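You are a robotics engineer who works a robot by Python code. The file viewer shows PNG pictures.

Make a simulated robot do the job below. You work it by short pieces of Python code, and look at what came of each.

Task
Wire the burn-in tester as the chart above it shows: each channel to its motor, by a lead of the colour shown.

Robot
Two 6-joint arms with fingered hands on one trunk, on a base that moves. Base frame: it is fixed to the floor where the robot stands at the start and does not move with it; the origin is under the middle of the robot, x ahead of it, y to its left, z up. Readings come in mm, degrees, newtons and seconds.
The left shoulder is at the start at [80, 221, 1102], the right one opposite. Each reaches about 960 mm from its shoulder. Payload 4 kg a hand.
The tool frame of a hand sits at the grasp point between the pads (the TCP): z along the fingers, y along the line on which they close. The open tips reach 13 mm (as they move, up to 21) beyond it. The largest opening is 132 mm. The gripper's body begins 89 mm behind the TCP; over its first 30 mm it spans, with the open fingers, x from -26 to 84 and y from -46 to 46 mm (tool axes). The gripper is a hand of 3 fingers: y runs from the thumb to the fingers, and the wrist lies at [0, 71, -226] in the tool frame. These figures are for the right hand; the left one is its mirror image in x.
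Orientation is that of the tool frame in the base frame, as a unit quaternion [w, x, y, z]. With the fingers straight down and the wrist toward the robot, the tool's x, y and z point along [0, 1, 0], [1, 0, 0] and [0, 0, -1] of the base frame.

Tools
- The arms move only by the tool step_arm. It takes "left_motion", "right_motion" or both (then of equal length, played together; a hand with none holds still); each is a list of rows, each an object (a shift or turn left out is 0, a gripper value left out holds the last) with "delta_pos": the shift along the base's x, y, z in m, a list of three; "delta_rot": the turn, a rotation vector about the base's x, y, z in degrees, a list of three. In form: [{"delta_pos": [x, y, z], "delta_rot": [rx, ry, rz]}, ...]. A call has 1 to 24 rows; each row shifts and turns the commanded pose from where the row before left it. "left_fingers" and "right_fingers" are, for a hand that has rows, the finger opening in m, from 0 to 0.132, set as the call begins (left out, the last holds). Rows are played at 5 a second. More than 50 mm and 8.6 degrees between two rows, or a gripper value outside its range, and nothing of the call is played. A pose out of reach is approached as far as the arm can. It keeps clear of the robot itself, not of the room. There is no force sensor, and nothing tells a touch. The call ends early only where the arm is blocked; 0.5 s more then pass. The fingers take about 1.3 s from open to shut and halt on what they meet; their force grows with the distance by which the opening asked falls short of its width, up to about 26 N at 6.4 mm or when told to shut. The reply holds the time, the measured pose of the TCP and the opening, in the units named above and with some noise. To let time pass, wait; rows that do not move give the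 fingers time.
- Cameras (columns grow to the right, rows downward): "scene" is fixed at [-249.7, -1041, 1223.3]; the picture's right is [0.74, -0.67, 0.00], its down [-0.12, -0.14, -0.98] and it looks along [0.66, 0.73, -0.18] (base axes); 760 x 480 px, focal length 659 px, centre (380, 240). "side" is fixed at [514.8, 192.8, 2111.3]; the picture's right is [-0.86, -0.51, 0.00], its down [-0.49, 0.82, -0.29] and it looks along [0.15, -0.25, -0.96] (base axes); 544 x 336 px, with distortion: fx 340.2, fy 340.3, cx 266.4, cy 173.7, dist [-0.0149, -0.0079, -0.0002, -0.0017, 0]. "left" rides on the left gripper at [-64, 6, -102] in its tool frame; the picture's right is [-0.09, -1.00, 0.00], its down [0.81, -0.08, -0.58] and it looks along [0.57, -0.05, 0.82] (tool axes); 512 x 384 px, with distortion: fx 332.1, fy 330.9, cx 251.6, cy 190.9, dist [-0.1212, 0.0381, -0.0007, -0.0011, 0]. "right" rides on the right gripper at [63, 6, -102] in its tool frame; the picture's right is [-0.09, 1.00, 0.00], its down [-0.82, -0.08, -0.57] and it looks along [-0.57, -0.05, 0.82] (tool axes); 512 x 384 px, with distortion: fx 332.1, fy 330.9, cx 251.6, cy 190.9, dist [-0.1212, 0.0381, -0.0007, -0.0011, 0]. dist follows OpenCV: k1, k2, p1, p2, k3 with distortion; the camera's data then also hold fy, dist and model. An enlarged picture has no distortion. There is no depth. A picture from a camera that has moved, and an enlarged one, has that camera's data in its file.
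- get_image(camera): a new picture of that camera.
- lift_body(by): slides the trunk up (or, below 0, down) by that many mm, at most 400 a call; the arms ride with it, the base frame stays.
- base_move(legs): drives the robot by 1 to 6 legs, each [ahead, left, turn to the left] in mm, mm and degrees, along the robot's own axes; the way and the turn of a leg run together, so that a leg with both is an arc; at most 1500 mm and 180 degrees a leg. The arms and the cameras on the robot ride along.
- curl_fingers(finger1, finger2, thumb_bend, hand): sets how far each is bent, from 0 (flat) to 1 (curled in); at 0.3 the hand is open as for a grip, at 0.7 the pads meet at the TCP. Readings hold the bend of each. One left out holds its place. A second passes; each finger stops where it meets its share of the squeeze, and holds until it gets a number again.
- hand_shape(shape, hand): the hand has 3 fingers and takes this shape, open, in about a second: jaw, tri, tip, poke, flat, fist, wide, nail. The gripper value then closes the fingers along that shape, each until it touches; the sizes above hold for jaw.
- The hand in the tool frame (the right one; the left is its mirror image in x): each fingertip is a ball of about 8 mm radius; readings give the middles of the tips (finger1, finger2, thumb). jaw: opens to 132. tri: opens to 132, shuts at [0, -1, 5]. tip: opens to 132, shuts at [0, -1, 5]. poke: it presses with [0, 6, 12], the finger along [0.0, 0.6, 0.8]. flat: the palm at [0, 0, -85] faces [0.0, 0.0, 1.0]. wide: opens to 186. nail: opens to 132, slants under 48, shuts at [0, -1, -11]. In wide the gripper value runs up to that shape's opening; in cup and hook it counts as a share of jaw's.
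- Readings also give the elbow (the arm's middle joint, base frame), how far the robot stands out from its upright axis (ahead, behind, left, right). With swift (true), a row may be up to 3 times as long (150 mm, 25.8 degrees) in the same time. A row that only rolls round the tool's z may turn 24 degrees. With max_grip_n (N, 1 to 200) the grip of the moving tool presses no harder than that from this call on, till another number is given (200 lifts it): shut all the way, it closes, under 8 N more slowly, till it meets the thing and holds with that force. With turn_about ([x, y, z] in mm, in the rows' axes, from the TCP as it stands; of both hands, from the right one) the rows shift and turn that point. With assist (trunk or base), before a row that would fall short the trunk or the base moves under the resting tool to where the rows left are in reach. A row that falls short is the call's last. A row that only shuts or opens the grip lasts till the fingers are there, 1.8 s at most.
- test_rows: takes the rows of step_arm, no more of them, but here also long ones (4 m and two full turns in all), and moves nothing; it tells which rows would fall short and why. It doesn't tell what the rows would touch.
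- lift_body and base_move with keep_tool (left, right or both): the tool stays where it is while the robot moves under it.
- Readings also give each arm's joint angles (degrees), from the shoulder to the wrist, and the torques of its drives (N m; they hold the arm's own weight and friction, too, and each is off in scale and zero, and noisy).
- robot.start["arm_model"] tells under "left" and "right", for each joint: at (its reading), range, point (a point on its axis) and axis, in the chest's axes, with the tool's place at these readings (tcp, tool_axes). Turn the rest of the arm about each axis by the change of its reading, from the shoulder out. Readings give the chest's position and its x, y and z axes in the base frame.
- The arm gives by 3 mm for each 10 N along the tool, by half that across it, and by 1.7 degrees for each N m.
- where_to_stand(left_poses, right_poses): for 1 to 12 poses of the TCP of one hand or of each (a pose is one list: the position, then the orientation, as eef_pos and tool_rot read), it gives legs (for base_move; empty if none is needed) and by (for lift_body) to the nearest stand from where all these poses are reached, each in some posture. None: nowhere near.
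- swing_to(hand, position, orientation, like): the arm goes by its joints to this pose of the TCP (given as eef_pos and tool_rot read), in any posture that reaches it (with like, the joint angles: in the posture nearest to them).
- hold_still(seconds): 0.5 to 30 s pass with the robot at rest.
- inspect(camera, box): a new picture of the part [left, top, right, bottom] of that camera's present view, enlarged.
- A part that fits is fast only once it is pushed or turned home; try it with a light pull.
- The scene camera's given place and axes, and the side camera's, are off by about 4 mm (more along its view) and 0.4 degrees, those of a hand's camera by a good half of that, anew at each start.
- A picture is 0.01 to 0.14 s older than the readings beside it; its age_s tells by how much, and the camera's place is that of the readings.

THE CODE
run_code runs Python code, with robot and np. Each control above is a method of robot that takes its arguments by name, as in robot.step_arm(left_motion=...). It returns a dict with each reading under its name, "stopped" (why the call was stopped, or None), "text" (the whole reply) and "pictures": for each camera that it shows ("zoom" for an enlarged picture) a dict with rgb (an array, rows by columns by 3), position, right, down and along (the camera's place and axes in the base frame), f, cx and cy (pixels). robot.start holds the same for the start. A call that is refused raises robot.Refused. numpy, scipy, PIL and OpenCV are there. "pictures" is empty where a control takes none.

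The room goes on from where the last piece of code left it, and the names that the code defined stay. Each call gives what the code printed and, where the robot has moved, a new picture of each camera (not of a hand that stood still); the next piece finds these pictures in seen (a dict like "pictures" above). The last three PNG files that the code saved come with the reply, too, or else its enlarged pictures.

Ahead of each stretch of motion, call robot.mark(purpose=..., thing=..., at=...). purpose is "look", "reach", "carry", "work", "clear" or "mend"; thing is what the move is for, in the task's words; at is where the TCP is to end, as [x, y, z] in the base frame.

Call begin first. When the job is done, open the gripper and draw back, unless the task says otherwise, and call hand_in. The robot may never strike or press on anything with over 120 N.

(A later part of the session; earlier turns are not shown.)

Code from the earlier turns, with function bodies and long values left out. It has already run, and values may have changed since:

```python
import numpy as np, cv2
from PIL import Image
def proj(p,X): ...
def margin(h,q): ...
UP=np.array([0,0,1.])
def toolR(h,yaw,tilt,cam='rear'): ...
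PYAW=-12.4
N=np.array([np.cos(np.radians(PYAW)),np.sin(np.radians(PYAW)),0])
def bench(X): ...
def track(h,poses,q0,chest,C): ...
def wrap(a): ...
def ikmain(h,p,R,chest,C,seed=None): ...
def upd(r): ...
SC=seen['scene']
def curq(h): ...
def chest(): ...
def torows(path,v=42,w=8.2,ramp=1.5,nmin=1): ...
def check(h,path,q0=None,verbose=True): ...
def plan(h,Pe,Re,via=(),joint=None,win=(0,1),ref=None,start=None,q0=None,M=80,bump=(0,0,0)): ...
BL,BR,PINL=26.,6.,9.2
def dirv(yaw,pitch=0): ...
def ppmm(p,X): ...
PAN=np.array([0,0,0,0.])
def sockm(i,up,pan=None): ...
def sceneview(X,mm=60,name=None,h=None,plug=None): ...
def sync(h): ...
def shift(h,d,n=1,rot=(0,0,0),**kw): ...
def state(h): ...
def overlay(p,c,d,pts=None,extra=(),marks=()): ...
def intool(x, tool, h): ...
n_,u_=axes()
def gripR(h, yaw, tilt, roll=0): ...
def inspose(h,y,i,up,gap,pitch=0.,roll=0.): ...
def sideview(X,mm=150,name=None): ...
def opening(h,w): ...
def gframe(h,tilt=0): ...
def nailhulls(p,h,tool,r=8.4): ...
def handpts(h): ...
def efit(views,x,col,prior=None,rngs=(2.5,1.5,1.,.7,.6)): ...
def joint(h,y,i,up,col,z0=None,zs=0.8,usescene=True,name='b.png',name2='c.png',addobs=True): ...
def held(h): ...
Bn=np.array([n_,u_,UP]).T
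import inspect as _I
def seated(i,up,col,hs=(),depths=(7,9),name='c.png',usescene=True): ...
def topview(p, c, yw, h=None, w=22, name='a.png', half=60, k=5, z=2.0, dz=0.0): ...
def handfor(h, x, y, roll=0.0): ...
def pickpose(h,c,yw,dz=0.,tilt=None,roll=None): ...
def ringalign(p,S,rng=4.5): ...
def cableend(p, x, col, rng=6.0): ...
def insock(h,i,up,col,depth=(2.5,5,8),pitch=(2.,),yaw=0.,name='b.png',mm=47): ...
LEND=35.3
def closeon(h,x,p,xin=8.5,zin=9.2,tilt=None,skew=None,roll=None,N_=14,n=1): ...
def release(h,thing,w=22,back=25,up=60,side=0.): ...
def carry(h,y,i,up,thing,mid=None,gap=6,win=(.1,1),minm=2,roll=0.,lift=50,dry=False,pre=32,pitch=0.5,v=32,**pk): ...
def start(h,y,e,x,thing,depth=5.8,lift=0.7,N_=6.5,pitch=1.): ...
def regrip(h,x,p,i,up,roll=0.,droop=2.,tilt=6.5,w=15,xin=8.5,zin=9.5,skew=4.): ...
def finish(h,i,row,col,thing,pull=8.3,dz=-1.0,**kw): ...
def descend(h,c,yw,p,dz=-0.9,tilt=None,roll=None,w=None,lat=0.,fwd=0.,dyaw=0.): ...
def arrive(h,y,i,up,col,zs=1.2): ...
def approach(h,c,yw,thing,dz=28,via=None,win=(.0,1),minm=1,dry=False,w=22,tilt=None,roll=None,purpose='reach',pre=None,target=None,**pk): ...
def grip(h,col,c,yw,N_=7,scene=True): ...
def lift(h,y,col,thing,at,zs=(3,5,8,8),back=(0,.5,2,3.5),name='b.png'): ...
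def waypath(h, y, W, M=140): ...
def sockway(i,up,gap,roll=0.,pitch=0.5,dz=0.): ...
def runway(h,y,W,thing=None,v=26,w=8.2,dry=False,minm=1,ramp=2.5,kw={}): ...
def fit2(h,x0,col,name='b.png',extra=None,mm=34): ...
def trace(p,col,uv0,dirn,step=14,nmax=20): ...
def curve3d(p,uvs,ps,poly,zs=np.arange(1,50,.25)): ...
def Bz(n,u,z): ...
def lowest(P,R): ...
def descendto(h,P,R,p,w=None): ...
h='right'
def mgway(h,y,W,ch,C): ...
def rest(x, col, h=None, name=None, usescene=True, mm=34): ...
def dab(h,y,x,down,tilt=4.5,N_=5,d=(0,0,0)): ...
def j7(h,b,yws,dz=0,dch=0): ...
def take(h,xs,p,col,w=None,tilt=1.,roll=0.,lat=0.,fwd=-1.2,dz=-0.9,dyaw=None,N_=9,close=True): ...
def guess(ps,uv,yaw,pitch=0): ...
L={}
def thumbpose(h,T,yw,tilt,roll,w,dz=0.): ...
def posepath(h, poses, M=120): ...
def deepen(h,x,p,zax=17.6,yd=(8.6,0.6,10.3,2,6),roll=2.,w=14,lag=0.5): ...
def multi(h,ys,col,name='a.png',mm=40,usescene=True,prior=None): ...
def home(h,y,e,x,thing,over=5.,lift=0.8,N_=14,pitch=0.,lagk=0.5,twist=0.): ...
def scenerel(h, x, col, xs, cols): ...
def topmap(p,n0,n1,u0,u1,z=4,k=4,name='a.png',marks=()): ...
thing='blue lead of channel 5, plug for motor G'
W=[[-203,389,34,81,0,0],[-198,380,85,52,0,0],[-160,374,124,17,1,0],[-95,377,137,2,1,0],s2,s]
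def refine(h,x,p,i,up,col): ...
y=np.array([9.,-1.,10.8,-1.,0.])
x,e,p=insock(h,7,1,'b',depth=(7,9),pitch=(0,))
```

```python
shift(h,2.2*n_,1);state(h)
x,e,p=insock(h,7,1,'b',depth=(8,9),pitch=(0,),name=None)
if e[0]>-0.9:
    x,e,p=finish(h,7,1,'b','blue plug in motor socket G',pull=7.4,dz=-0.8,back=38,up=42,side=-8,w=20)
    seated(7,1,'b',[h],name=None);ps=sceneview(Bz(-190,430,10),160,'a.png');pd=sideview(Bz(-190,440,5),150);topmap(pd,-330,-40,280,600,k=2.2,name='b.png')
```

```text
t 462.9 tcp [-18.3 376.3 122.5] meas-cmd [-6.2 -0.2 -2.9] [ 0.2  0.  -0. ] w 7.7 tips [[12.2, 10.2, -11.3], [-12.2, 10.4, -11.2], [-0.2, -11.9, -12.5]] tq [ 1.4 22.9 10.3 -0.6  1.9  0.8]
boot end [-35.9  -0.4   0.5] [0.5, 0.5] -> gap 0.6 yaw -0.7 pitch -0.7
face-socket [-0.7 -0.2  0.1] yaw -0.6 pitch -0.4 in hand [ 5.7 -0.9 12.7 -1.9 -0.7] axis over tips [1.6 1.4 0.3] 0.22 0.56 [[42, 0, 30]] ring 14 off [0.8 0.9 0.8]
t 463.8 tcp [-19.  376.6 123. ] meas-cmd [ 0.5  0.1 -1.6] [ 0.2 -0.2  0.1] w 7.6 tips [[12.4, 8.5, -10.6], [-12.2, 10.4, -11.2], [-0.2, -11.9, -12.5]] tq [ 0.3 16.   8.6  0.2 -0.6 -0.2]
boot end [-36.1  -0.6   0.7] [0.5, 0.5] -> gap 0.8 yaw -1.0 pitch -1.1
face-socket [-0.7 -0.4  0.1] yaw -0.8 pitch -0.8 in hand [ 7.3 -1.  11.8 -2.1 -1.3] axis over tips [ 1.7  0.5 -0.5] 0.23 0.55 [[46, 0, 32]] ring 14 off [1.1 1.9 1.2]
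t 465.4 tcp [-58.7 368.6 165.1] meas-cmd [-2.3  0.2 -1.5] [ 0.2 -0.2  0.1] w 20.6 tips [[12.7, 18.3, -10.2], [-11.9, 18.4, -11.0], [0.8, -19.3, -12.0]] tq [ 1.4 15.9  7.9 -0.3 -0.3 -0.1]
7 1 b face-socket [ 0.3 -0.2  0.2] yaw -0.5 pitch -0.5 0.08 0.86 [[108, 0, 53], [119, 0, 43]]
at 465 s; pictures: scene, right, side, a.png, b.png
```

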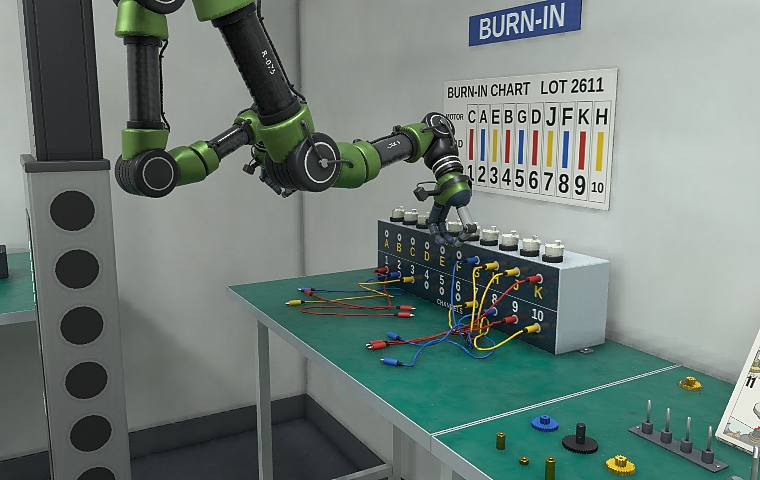

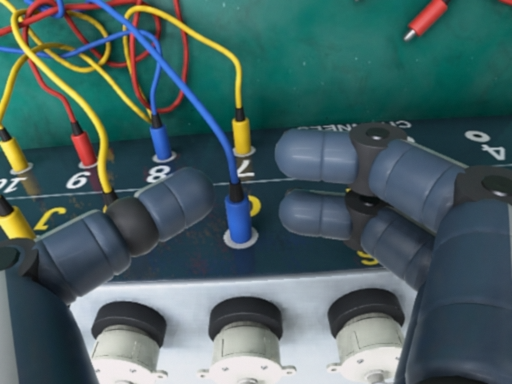

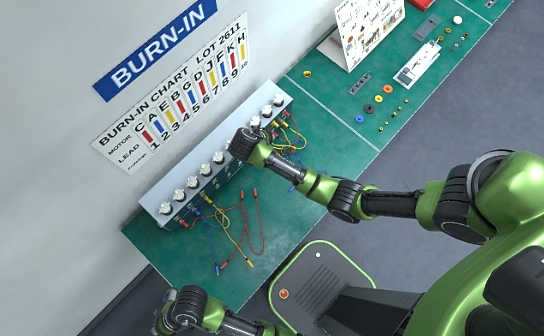

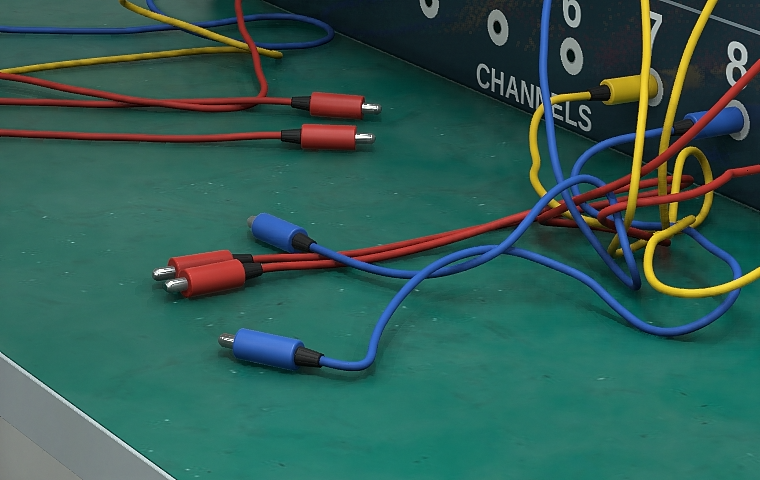

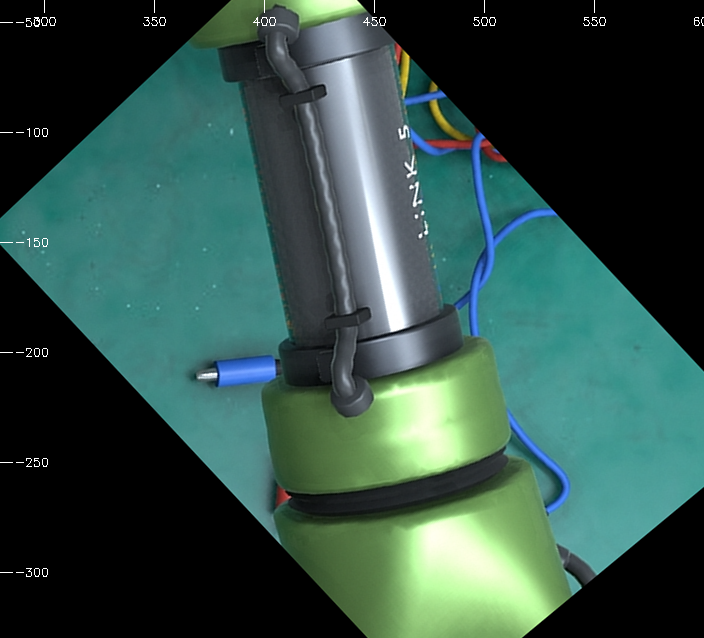

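```python
for k,uv,yw_,col in [('r6',(213,277),-177,'r'),('r5',(200,262),176,'r'),('b4',(276,232),94,'b'),('b5',(266,349),112,'b')]:
    print(k,end=' ');L[k],_=rest(guess(ps,uv,yw_),col,None,None)
ch,C=chest();print(ch)
def mgs(h,i,up,dch,tilt,gap=-12,roll=0):
    m=1 if h=='left' else -1;P,R=inspose(h,np.array([8,0,9.,4*m,-tilt]),i,up,gap,0,roll);q=ikmain(h,P,R,ch+UP*dch,C)
    return None if q is None else (int(margin(h,q)),int(q[2]))
for dch in (0,-20,-35,-50,-65):
    print(int(ch[2]+dch),'R5',mgs('right',5,0,dch,1,-6),mgs('right',5,0,dch,7),'R6',mgs('right',6,0,dch,1,-6),mgs('right',6,0,dch,7),'RF',mgs('right',6,1,dch,2,30),mgs('right',6,1,dch,7,30),'RD',mgs('right',4,1,dch,6),'RE',mgs('right',5,1,dch,6),'| L4',mgs('left',4,0,dch,1,-6),mgs('left',4,0,dch,7),'L5',mgs('left',5,0,dch,7),'LD',mgs('left',4,1,dch,5),'LE',mgs('left',5,1,dch,5),'LA',mgs('left',1,1,dch,5,30),'LC',mgs('left',3,1,dch,5,30))
```

```text
r6 [-262.9  425.8    6.1] yaw -178.1 pitch -0.6 0.18 0.69 [[90, 37, 16]] [0.31, 0.33, 0.16, 0.9, 0.48]
r5 [-259.8  411.     6.1] yaw 176.3 pitch 0.5 0.04 0.97 [[71, 51, 12]] [0.32, 0.32, 0.14, 0.82, 0.35]
b4 [-208.4  389.3    6.2] yaw 95.6 pitch -0.8 0.05 1.0 [[116, 14, 43]] [0.28, 0.29, 0.13, 0.35, 0.26]
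b5 [-283.  505.    6.] yaw 119.6 pitch -0.1 0.05 1.0 [[145, 30, 48]] [0.25, 0.27, 0.14, 0.57, 0.29]
[ 220.   115.4 1490.3]
1490 R5 None (21, 23) R6 (31, 33) (32, 41) RF (11, 72) (13, 76) RD (16, 44) RE (16, 57) | L4 None None L5 None LD (15, 52) LE (17, 38) LA (18, 82) LC (12, 73)
1470 R5 (24, 26) (29, 36) R6 (27, 42) (29, 48) RF (9, 75) (11, 79) RD (13, 49) RE (13, 61) | L4 None (28, 30) L5 None LD (12, 57) LE (14, 44) LA (16, 85) LC (9, 76)
1455 R5 (25, 34) (26, 42) R6 (24, 47) (26, 52) RF (7, 78) (9, 82) RD (11, 53) RE (11, 63) | L4 (26, 28) (26, 37) L5 None LD (10, 60) LE (11, 47) LA (14, 87) LC (7, 78)
1440 R5 (21, 40) (23, 46) R6 (21, 51) (24, 56) RF (5, 80) (7, 84) RD (9, 56) RE (9, 66) | L4 (22, 36) (23, 43) L5 (11, 13) LD (8, 62) LE (9, 51) LA (12, 89) LC (6, 81)
1425 R5 (18, 45) (20, 51) R6 (19, 55) (21, 59) RF (3, 82) (6, 86) RD (7, 58) RE (7, 68) | L4 (19, 41) (20, 47) L5 (24, 29) LD (6, 65) LE (7, 53) LA (11, 91) LC (4, 83)
at 465 s; pictures: 1336_zoom.png, 1337_zoom.png, 1338_zoom.png
```

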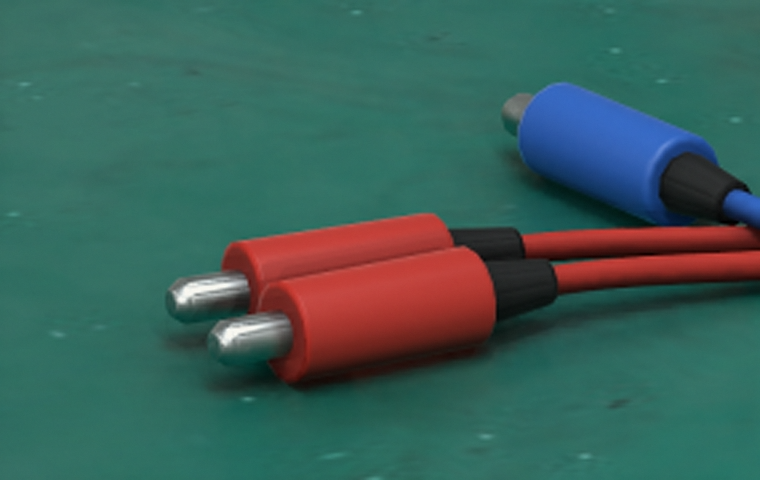

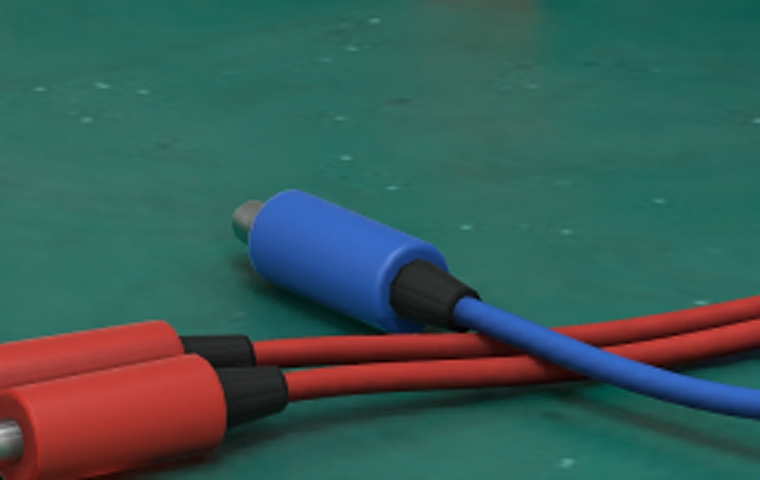

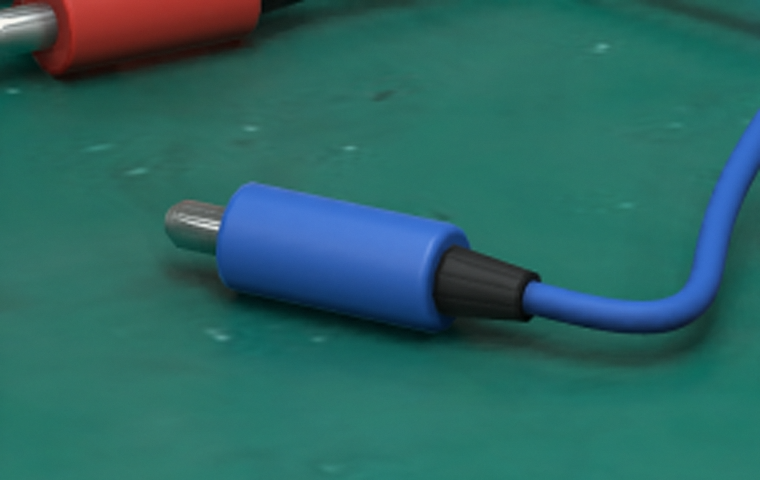

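```python
psl=sceneview(Bz(-170,110,10),230,'a.png');pdl=sideview(Bz(-170,120,5),260);topmap(pdl,-370,0,-100,330,k=2,name='b.png')
state('left');print(curq('left'))
```

```text
t 465.4 tcp [-198.1 -191.2  225. ] meas-cmd [ 0.8 -0.7 -0.3] [0.1 0.2 0. ] w 21.6 tips [[-11.9, 19.0, -11.4], [11.6, 19.5, -10.4], [-0.2, -20.5, -12.8]] tq [-1.4  4.4  4.8 -0.2  0.5  0.1]
[ 17.7  -9.9 126.1 -38.9 -89.4 -92.4]
at 465 s; pictures: a.png, b.png
```

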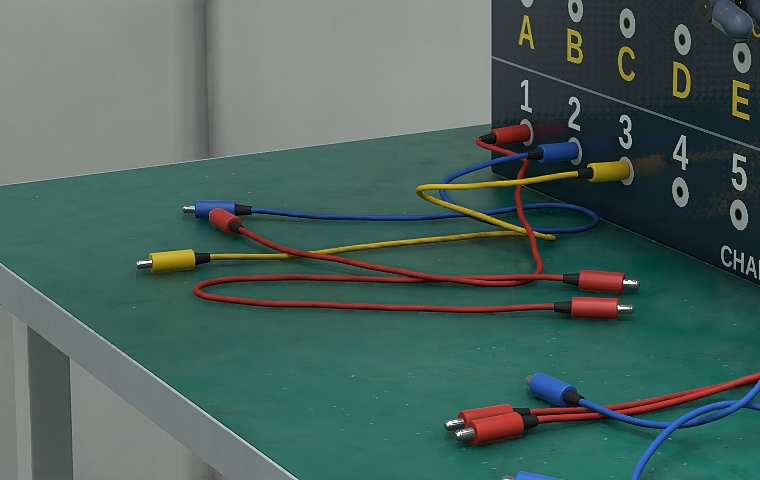

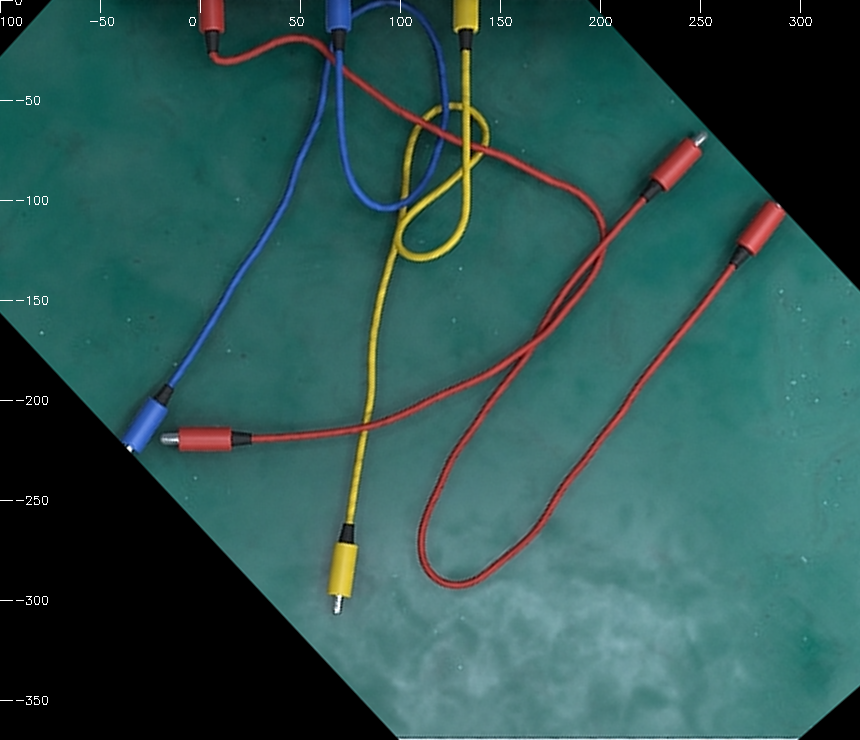

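```python
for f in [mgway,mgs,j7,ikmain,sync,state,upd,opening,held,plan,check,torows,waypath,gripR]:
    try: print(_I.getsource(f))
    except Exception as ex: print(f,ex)
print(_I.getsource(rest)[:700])
ps=sideview(Bz(-180,270,5),420,'a.png')
topmap(ps,-380,10,-130,680,z=4,k=1.6,name='b.png')
sceneview(Bz(-150,150,30),260,'c.png');print(L)
```

```text
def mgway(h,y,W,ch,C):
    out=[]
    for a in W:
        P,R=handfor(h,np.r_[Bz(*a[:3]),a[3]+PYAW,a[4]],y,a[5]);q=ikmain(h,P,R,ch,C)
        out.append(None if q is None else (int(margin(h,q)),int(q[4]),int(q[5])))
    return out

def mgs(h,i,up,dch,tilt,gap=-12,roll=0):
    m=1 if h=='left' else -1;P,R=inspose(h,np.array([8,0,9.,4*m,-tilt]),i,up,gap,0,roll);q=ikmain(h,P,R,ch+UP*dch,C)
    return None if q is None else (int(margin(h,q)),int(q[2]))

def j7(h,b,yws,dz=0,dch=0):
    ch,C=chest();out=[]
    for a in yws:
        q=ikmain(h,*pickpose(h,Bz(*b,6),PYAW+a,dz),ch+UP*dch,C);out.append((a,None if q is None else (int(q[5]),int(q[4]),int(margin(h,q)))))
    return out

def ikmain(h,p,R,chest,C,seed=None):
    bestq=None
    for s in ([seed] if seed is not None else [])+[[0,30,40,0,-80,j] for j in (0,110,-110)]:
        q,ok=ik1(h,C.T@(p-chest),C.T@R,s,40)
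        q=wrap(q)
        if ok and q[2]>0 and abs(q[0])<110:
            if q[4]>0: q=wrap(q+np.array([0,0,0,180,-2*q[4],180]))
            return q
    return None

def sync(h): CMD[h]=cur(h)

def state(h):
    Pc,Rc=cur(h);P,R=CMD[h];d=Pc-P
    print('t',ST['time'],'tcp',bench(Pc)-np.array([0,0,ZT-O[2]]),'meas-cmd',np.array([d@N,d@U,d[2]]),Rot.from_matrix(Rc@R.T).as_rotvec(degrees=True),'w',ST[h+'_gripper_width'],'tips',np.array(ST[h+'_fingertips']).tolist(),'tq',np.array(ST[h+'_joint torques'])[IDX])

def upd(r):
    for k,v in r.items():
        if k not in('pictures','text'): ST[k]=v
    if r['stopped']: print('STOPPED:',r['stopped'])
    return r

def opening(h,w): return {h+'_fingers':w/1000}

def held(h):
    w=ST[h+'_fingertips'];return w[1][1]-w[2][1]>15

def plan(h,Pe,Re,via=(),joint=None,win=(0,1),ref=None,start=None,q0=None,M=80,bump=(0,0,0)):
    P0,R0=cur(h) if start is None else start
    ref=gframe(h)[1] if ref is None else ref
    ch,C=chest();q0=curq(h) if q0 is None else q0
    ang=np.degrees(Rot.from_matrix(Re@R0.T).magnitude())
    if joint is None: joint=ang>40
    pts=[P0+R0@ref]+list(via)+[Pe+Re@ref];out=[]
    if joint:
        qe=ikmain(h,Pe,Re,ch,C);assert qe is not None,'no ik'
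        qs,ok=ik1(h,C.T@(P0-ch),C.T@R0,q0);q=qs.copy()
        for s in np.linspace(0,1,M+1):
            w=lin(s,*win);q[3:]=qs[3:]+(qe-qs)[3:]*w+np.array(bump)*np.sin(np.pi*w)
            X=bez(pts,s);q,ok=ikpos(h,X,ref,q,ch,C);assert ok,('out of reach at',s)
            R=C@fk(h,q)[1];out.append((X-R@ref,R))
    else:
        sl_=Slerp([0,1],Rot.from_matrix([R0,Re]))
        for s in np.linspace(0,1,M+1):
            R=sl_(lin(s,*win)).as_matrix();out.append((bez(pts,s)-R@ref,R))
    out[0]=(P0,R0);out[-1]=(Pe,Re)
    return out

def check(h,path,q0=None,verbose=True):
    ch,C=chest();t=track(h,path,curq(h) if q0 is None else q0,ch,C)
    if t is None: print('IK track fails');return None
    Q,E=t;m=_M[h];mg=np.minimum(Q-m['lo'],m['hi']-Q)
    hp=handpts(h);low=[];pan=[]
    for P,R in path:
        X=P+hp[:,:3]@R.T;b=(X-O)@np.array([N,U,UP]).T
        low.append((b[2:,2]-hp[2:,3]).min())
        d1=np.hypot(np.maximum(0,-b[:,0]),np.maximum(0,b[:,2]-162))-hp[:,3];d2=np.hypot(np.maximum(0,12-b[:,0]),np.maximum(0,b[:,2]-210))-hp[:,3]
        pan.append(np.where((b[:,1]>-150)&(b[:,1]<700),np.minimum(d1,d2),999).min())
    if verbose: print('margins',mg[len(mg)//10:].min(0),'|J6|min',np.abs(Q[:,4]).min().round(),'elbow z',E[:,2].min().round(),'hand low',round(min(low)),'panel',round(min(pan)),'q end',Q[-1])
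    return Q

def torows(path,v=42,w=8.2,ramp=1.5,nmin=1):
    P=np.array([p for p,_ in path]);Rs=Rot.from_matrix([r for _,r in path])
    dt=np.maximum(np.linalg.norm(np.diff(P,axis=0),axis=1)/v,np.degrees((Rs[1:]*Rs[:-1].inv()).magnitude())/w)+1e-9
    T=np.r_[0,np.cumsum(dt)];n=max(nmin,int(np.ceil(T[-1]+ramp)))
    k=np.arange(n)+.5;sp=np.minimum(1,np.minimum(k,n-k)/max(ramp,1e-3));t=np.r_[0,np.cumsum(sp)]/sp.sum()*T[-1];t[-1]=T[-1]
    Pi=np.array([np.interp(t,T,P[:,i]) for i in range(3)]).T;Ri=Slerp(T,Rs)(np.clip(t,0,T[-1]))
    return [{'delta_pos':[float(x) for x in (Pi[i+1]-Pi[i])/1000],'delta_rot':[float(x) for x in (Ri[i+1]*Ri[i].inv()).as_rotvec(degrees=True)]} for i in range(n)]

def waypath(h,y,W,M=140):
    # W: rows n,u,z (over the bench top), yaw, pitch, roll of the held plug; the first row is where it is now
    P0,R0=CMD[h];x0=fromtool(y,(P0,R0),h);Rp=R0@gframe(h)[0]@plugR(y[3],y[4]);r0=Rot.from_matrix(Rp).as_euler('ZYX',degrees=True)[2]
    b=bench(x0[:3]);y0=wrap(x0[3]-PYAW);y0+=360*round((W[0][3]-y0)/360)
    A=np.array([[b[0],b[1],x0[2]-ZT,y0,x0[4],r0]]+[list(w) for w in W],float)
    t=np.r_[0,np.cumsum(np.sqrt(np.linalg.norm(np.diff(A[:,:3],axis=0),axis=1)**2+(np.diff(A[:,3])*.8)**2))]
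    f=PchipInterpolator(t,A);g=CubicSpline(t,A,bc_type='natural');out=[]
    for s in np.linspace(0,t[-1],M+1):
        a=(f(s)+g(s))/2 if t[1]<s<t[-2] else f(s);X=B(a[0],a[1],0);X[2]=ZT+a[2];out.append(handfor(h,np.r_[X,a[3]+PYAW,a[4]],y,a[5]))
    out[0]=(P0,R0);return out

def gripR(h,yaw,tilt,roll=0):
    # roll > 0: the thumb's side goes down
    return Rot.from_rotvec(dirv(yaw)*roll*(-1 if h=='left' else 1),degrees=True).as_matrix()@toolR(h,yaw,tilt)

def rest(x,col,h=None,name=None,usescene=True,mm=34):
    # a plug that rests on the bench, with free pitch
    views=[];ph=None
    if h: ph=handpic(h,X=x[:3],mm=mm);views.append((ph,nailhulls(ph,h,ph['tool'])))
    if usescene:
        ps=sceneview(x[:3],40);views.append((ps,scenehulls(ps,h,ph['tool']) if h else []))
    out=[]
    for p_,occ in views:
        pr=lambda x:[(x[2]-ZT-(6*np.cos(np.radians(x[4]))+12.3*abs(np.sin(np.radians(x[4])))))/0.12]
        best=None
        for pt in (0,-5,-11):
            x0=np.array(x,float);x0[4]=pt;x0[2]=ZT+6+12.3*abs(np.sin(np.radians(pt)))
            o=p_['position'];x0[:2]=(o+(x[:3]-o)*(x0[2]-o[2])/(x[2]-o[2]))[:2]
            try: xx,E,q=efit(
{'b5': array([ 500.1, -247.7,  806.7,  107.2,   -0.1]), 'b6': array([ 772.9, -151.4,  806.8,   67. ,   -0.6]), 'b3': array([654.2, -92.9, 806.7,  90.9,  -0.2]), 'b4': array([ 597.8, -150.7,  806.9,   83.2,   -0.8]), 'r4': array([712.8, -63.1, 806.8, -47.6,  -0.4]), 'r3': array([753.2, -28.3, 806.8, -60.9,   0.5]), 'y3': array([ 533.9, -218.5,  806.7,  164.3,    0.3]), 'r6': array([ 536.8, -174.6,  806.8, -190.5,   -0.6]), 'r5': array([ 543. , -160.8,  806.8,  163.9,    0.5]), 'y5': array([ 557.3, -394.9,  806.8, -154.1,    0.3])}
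at 465 s; pictures: a.png, b.png, c.png
```

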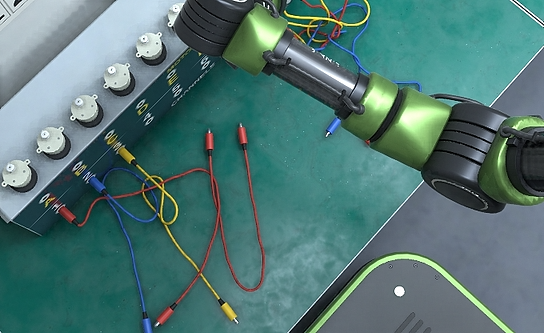

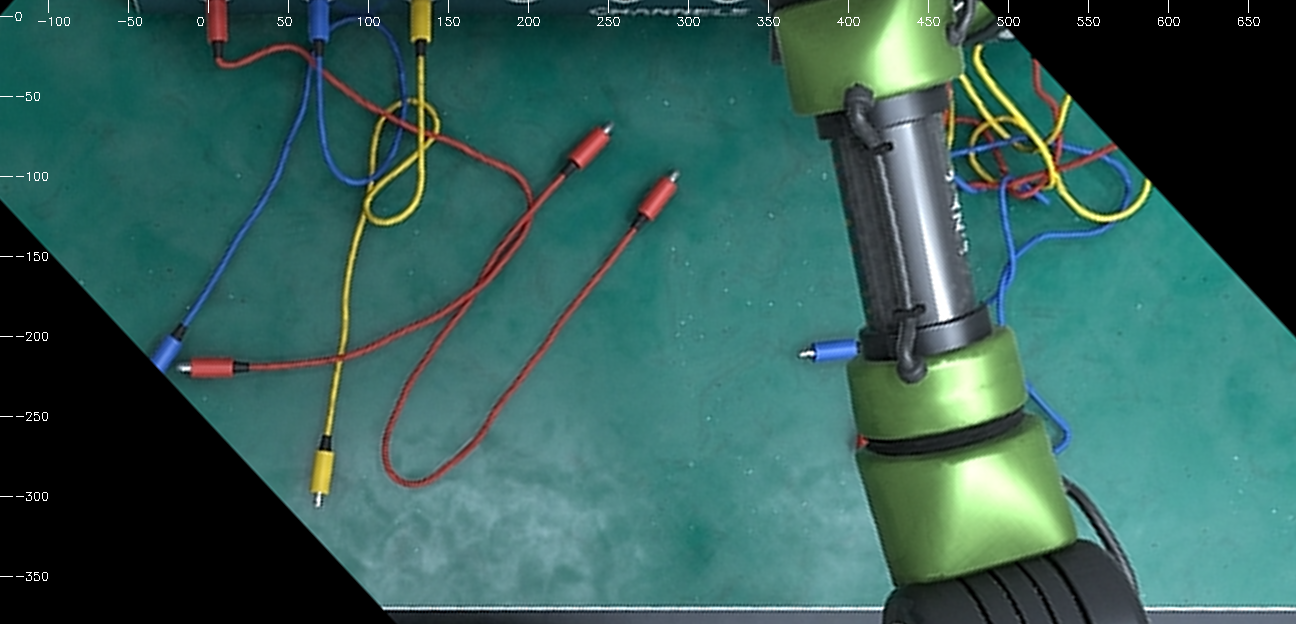

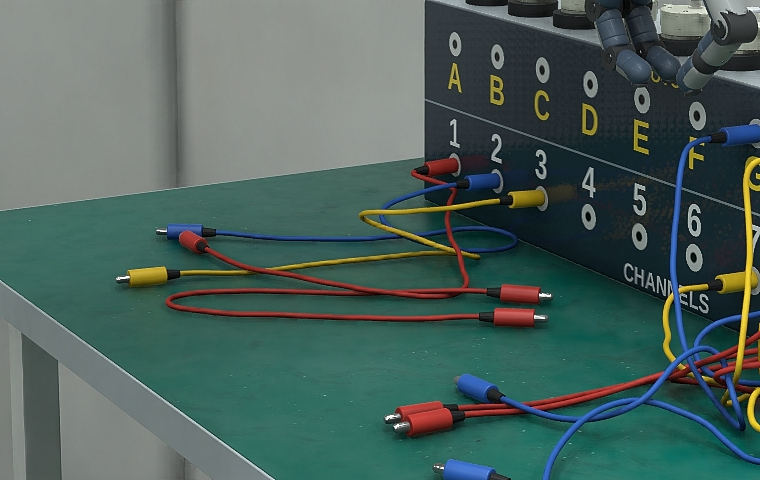

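```python
sceneview(Bz(-150,180,5),60,'a.png')
sceneview(Bz(-70,100,20),70,'b.png')
sideview(Bz(-120,140,5),120,'c.png')
```

```text
at 465 s; pictures: a.png, b.png, c.png
```

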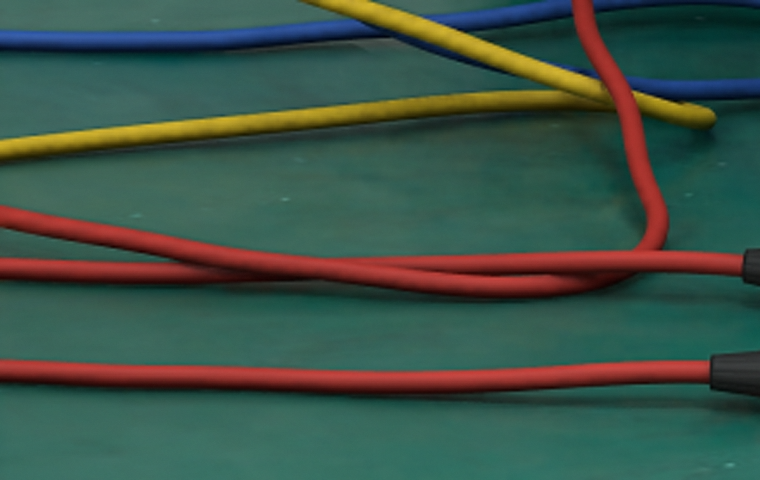

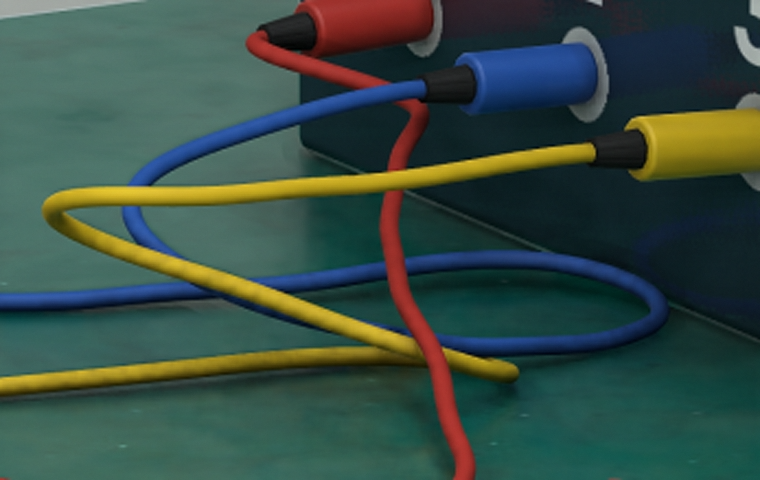

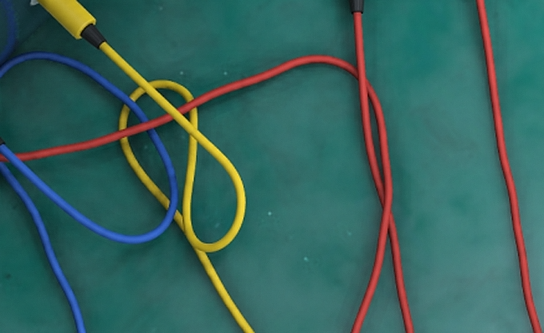

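```python
ch,C=chest();print(ch,bench(ch))
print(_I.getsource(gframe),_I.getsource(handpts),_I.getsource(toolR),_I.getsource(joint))
for dch in (-70,-50,-35,-20,0):
    print(dch,{(h[0]+nm):mgs(h,i,up,dch,5) for h in ('right','left') for nm,i,up in (('A',1,1),('B',2,1),('C',3,1),('4',4,0))})
for h in ('right','left'):
    print(h,j7(h,(-115,279),[-35,-48,-60],0,-35),j7(h,(-83,236),[-35,-48,-60],0,-35))
```

```text
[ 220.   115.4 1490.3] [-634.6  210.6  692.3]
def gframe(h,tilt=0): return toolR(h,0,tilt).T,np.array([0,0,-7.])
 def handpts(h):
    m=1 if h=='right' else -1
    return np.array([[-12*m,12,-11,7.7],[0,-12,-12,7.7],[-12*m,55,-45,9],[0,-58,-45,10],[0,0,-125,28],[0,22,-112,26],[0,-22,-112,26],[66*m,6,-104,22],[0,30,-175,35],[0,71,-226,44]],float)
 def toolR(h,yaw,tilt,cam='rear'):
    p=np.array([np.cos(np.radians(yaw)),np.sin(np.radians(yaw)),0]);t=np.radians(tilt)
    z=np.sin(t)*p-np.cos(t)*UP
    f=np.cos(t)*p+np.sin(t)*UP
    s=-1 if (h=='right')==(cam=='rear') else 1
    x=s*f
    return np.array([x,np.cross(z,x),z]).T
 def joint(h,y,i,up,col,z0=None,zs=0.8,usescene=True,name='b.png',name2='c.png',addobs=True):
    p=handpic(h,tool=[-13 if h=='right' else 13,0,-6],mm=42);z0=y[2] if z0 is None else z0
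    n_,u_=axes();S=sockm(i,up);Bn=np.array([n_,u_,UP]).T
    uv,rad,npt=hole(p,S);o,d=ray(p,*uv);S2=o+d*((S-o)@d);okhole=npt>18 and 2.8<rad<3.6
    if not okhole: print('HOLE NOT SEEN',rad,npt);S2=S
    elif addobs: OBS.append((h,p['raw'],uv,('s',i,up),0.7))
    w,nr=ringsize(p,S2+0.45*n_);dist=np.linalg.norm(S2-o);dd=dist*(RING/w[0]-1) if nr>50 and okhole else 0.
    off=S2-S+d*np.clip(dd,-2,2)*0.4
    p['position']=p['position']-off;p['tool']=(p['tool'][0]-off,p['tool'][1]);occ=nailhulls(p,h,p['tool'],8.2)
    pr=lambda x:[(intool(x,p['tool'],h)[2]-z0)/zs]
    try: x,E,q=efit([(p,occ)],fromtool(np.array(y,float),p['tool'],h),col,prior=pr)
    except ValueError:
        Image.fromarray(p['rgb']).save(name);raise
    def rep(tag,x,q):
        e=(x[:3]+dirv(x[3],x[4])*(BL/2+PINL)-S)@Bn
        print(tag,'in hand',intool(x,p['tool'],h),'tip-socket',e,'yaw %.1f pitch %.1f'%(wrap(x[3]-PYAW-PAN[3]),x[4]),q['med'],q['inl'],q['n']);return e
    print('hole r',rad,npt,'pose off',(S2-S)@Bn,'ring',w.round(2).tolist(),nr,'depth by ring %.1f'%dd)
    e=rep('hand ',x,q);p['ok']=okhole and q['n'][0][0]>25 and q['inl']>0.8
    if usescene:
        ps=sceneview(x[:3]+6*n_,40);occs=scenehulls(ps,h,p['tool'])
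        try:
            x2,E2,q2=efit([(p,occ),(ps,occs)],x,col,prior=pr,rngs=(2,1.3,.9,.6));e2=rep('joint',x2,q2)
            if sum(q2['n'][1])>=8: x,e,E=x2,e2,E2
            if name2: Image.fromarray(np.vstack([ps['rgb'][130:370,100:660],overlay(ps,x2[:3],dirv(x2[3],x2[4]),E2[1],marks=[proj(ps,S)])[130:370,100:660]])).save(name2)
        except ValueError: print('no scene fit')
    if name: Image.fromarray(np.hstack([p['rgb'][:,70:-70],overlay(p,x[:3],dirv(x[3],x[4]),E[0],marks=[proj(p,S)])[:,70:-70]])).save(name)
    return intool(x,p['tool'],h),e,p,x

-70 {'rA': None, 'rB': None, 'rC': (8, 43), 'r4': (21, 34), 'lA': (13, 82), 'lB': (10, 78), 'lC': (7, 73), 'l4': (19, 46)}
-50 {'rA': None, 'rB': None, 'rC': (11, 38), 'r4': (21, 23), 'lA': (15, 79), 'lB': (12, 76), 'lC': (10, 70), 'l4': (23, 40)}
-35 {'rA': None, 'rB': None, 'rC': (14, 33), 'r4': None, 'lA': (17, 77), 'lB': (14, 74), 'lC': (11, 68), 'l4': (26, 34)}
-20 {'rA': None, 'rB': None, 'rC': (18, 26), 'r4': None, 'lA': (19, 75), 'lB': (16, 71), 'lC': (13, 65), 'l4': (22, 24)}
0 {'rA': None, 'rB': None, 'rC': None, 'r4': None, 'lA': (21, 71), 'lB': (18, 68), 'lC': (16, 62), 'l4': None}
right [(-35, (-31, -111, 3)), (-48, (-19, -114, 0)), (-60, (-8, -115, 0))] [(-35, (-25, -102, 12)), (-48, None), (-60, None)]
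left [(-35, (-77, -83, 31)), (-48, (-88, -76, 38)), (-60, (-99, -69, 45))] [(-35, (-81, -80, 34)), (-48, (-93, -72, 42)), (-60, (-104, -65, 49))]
at 465 s; pictures: none, as the robot has not moved
```

```python
def armsegs(h,P,R,dch=0):
    ch,C=chest();ch=ch+UP*dch;q=ikmain(h,P,R,ch,C);Q,E=track(h,[(P,R)],q,ch,C);m=1 if h=='right' else -1
    W=P+R@np.array([0,71,-226.]);return [(E[0],W,50),(W,P+R@np.array([0,0,-110.]),45),(P+R@np.array([0,0,-110.]),P,55),(P+R@np.array([0,0,-110.]),P+R@np.array([70.*m,6,-104]),25)]
def armgap(a,b):
    s=np.linspace(0,1,25)[:,None]
    return min(np.linalg.norm((p+(q-p)*s)[:,None]-(p2+(q2-p2)*s)[None],axis=2).min()-r-r2 for p,q,r in a for p2,q2,r2 in b)
x4,_=rest(L['r4'],'r',None,None);x3,_=rest(L['r3'],'r',None,None);L['r4']=x4;L['r3']=x3
Pl,Rl=pickpose('left',x4[:3],x4[3]);al=armsegs('left',Pl,Rl,-35)
Pl2,Rl2=inspose('left',np.array([8,0,9.,4,-5]),4,0,0);al2=armsegs('left',Pl2,Rl2,-35)
for b,yw in (((-208,389),60),((-225,450),50),((-230,480),50),((-230,500),45)):
    P,R=pickpose('right',Bz(*b,6),PYAW+yw,120);ar=armsegs('right',P,R,-35);print(b,yw,round(armgap(al,ar)),round(armgap(al2,ar)),j7('right',b,[yw],120,-35))
approach('right',Bz(-228,475,6),PYAW+50,'blue lead',dz=150,via=[Bz(-130,400,175),Bz(-200,450,170)],dry=True)
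```

```text
[-114.9  279.     6.1] yaw -35.1 pitch -0.3 0.08 0.76 [[152, 39, 36]] [0.36, 0.34, 0.15, 1.05, 0.36]
[-83.  236.5   6.1] yaw -48.7 pitch 0.6 0.1 0.87 [[151, 47, 28]] [0.37, 0.41, 0.15, 1.26, 0.42]
(-208, 389) 60 -23 98 [(60, (-136, -76, 27))]
(-225, 450) 50 38 149 [(50, (-136, -75, 24))]
(-230, 480) 50 67 178 [(50, (-141, -73, 23))]
(-230, 500) 45 86 190 [(45, (-140, -74, 24))]
margins [ 92.7  49.1  24.8 124.1   9.2  31.5] |J6|min 73.0 elbow z 1114.0 hand low 186 panel 42 q end [   1.3  -16.9  122.2  -23.8  -72.8 -140.5]
[[-59.0, 369.0, 168.0], [-85.0, 381.0, 169.0], [-111.0, 395.0, 168.0], [-136.0, 409.0, 168.0], [-160.0, 424.0, 166.0], [-182.0, 439.0, 163.0], [-202.0, 454.0, 160.0], [-219.0, 468.0, 156.0], [-233.0, 480.0, 151.0]] 8
at 465 s; pictures: 1346_zoom.png, 1347_zoom.png
```

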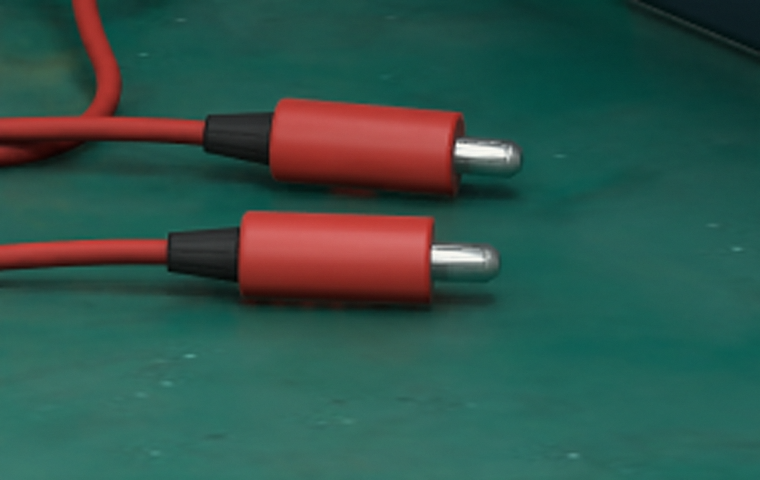

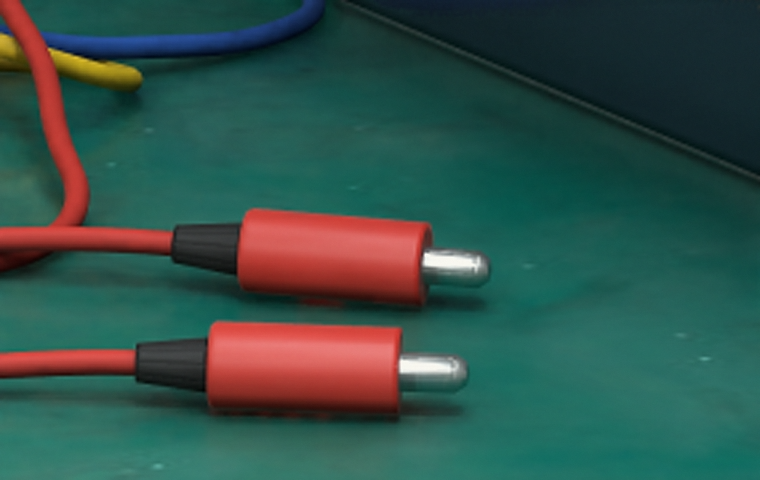

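```python
cam=SC['position'];print(bench(cam))
TG={'A':sockm(1,1)-30*N,'B':sockm(2,1)-20*N,'C':sockm(3,1)-10*N,'4':sockm(4,0)-20*N,'r4':x4[:3],'r3':x3[:3],'r2':Bz(-220,2,6),'y1':Bz(-286,71,6)}
def sight(ar): 
    s=np.linspace(0,1,40)[:,None];out={}
    for k,X in TG.items():
        d=(X-cam)/np.linalg.norm(X-cam);out[k]=int(min(np.linalg.norm(np.cross(p+(q-p)*s-cam,d),axis=1).min()-r for p,q,r in ar))
    return out
for b,yw,dz in (((-228,475),50,115),((-208,389),80,250),((-230,450),50,300),((-150,560),0,160),((-120,600),0,160),((-400,450),50,200),((-380,500),30,250),((-230,480),20,330)):
    P,R=pickpose('right',Bz(*b,6),PYAW+yw,dz)
    try: ar=armsegs('right',P,R,-35);print(b,yw,dz,round(armgap(al,ar)),j7('right',b,[yw],dz,-35),sight(ar))
    except Exception as ex: print(b,'no')
```

```text
[-845.  1440.9  425.3]
(-228, 475) 50 115 62 [(50, (-140, -72, 24))] {'A': 1, 'B': -26, 'C': -54, '4': -35, 'r4': -19, 'r3': -32, 'r2': 123, 'y1': 135}
(-208, 389) 80 250 -22 [(80, (-164, -92, 7))] {'A': -2, 'B': -9, 'C': 2, '4': 86, 'r4': 133, 'r3': 121, 'r2': 138, 'y1': 134}
(-230, 450) 50 300 56 [(50, (-151, -107, 3))] {'A': 32, 'B': 28, 'C': 35, '4': 115, 'r4': 162, 'r3': 150, 'r2': 125, 'y1': 124}
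(-150, 560) 0 160 114 [(0, (-110, -101, 13))] {'A': 57, 'B': 51, 'C': 30, '4': 34, 'r4': 78, 'r3': 69, 'r2': 104, 'y1': 111}
(-120, 600) 0 160 130 [(0, (-112, -97, 17))] {'A': 47, 'B': 60, 'C': 69, '4': 80, 'r4': 117, 'r3': 110, 'r2': 100, 'y1': 112}
(-400, 450) 50 200 147 [(50, (-129, -78, -4))] {'A': 50, 'B': 76, 'C': 104, '4': 127, 'r4': 124, 'r3': 121, 'r2': 5, 'y1': 28}
(-380, 500) 30 250 170 [(30, (-135, -94, -9))] {'A': 10, 'B': 36, 'C': 63, '4': 105, 'r4': 119, 'r3': 112, 'r2': 54, 'y1': 79}
(-230, 480) 20 330 92 [(20, (-140, -122, -7))] {'A': 60, 'B': 56, 'C': 59, '4': 136, 'r4': 184, 'r3': 172, 'r2': 109, 'y1': 115}
at 465 s; pictures: none, as the robot has not moved
```

```python
h='right'
approach(h,Bz(-145,555,6),PYAW+0,'right arm out of the way',dz=185,via=[Bz(-100,420,185),Bz(-135,510,190)],purpose='clear',w=20)
robot.mark(purpose='reach',thing='red lead for channel 4 and motor B',at=x4[:3].round().tolist())
upd(robot.lift_body(by=-35));sync('left');sync('right');state('left');state('right');print(chest()[0])
approach('left',x4[:3],x4[3],'red lead',dz=28,via=[Bz(-200,0,190),Bz(-150,230,120),Bz(-118,277,75)],dry=True,tilt=1,roll=1)
```

```text
margins [ 93.2  71.   40.7 121.9   6.5  63.7] |J6|min 101.0 elbow z 1120.0 hand low 203 panel 42 q end [   7.2    5.   106.3  -40.3 -100.6 -108.3]
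t 467.5 tcp [-150.9  553.2  183.8] meas-cmd [ 1.4 -1.4  0.9] [ 0.2  0.1 -0.2] w 20.6 tips [[12.7, 18.3, -10.2], [-11.9, 18.4, -11.0], [0.8, -19.3, -12.0]] tq [ 1.1  9.7  8.2 -0.4 -0.1 -0. ]
t 468.8 tcp [-199.7 -190.9  191. ] meas-cmd [0. 0. 0.] [0. 0. 0.] w 21.6 tips [[-11.9, 19.0, -11.4], [11.6, 19.5, -10.4], [-0.2, -20.5, -12.8]] tq [-1.1  4.   4.9 -0.3  0.6  0.1]
t 468.8 tcp [-152.2  554.5  147.9] meas-cmd [0. 0. 0.] [0. 0. 0.] w 20.6 tips [[12.7, 18.3, -10.2], [-11.9, 18.4, -11.0], [0.8, -19.3, -12.0]] tq [ 1.5 10.2  7.7 -0.3  0.1  0. ]
[ 219.4  113.5 1455.1]
margins [ 66.8  51.6  18.6 125.2  25.6  80.1] |J6|min 88.0 elbow z 1079.0 hand low 62 panel 78 q end [-40.2  22.9  61.4 -38.8 -88.1 -81.7]
[[-200.0, -191.0, 194.0], [-195.0, -93.0, 185.0], [-184.0, 3.0, 168.0], [-169.0, 90.0, 146.0], [-154.0, 162.0, 122.0], [-140.0, 217.0, 97.0], [-129.0, 253.0, 73.0], [-122.0, 271.0, 50.0], [-121.0, 275.0, 28.0]] 15
at 469 s; pictures: scene, right, left, side
```

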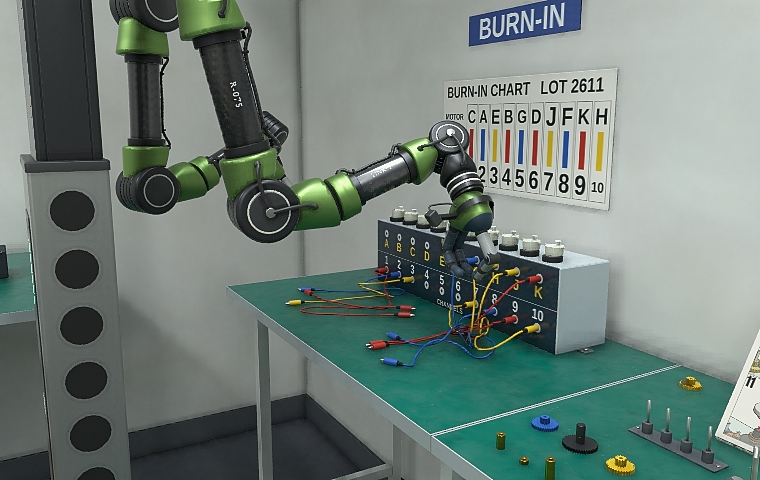

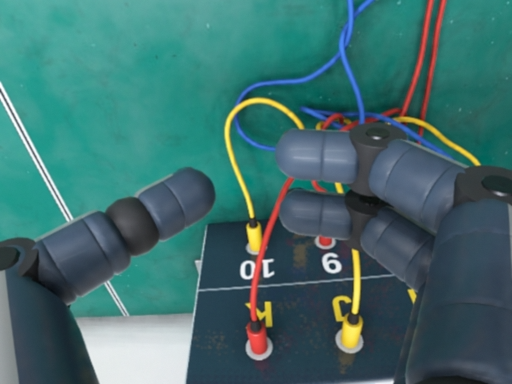

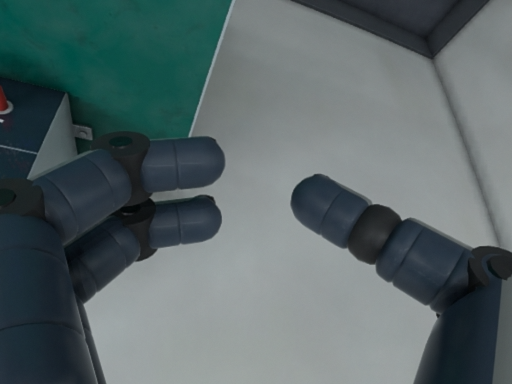

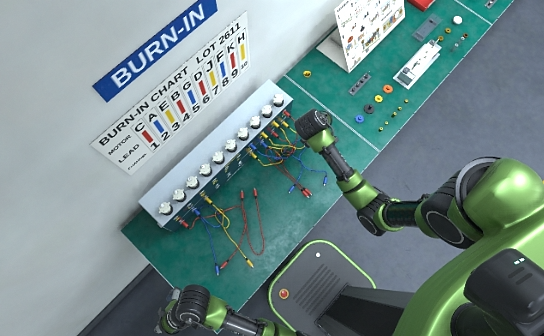

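```python
h='left'
approach(h,x4[:3],x4[3],'red lead for motor B',dz=28,via=[Bz(-200,0,190),Bz(-150,230,120),Bz(-118,277,75)],tilt=1,roll=1,w=20)
xs,p=rest(x4,'r',h,'a.png');x3h,p3=rest(x3,'r',h,None,usescene=False)
topview(p['full'],xs[:3],xs[3],h,w=20,name='b.png');
```

```text
margins [ 66.8  51.6  18.6 125.2  25.6  80.1] |J6|min 88.0 elbow z 1079.0 hand low 62 panel 78 q end [-40.2  22.9  61.4 -38.8 -88.1 -81.7]
t 472.4 tcp [-120.   277.2   25.8] meas-cmd [1.1 2.1 0. ] [ 0.2 -0.  -0.2] w 19.9 tips [[-12.2, 17.9, -10.5], [12.2, 17.8, -11.4], [-0.7, -19.0, -12.0]] tq [-0.6 12.9  4.8 -0.3  0.1 -0. ]
[-114.   276.5    6.1] yaw -36.5 pitch 0.4 0.06 1.0 [[144, 26, 58]] [0.08, 0.07, 0.13, 0.17, 0.4]
[-114.8  278.8    6. ] yaw -35.3 pitch -0.2 0.07 0.86 [[151, 38, 36]] [0.36, 0.34, 0.15, 1.04, 0.36]
[-82.7 234.3   6. ] yaw -43.4 pitch -0.2 0.04 1.0 [[117, 0, 61]] [0.23, 0.1, 0.24, 0.67, 1.03]
at 472 s; pictures: scene, left, side, a.png, b.png
```

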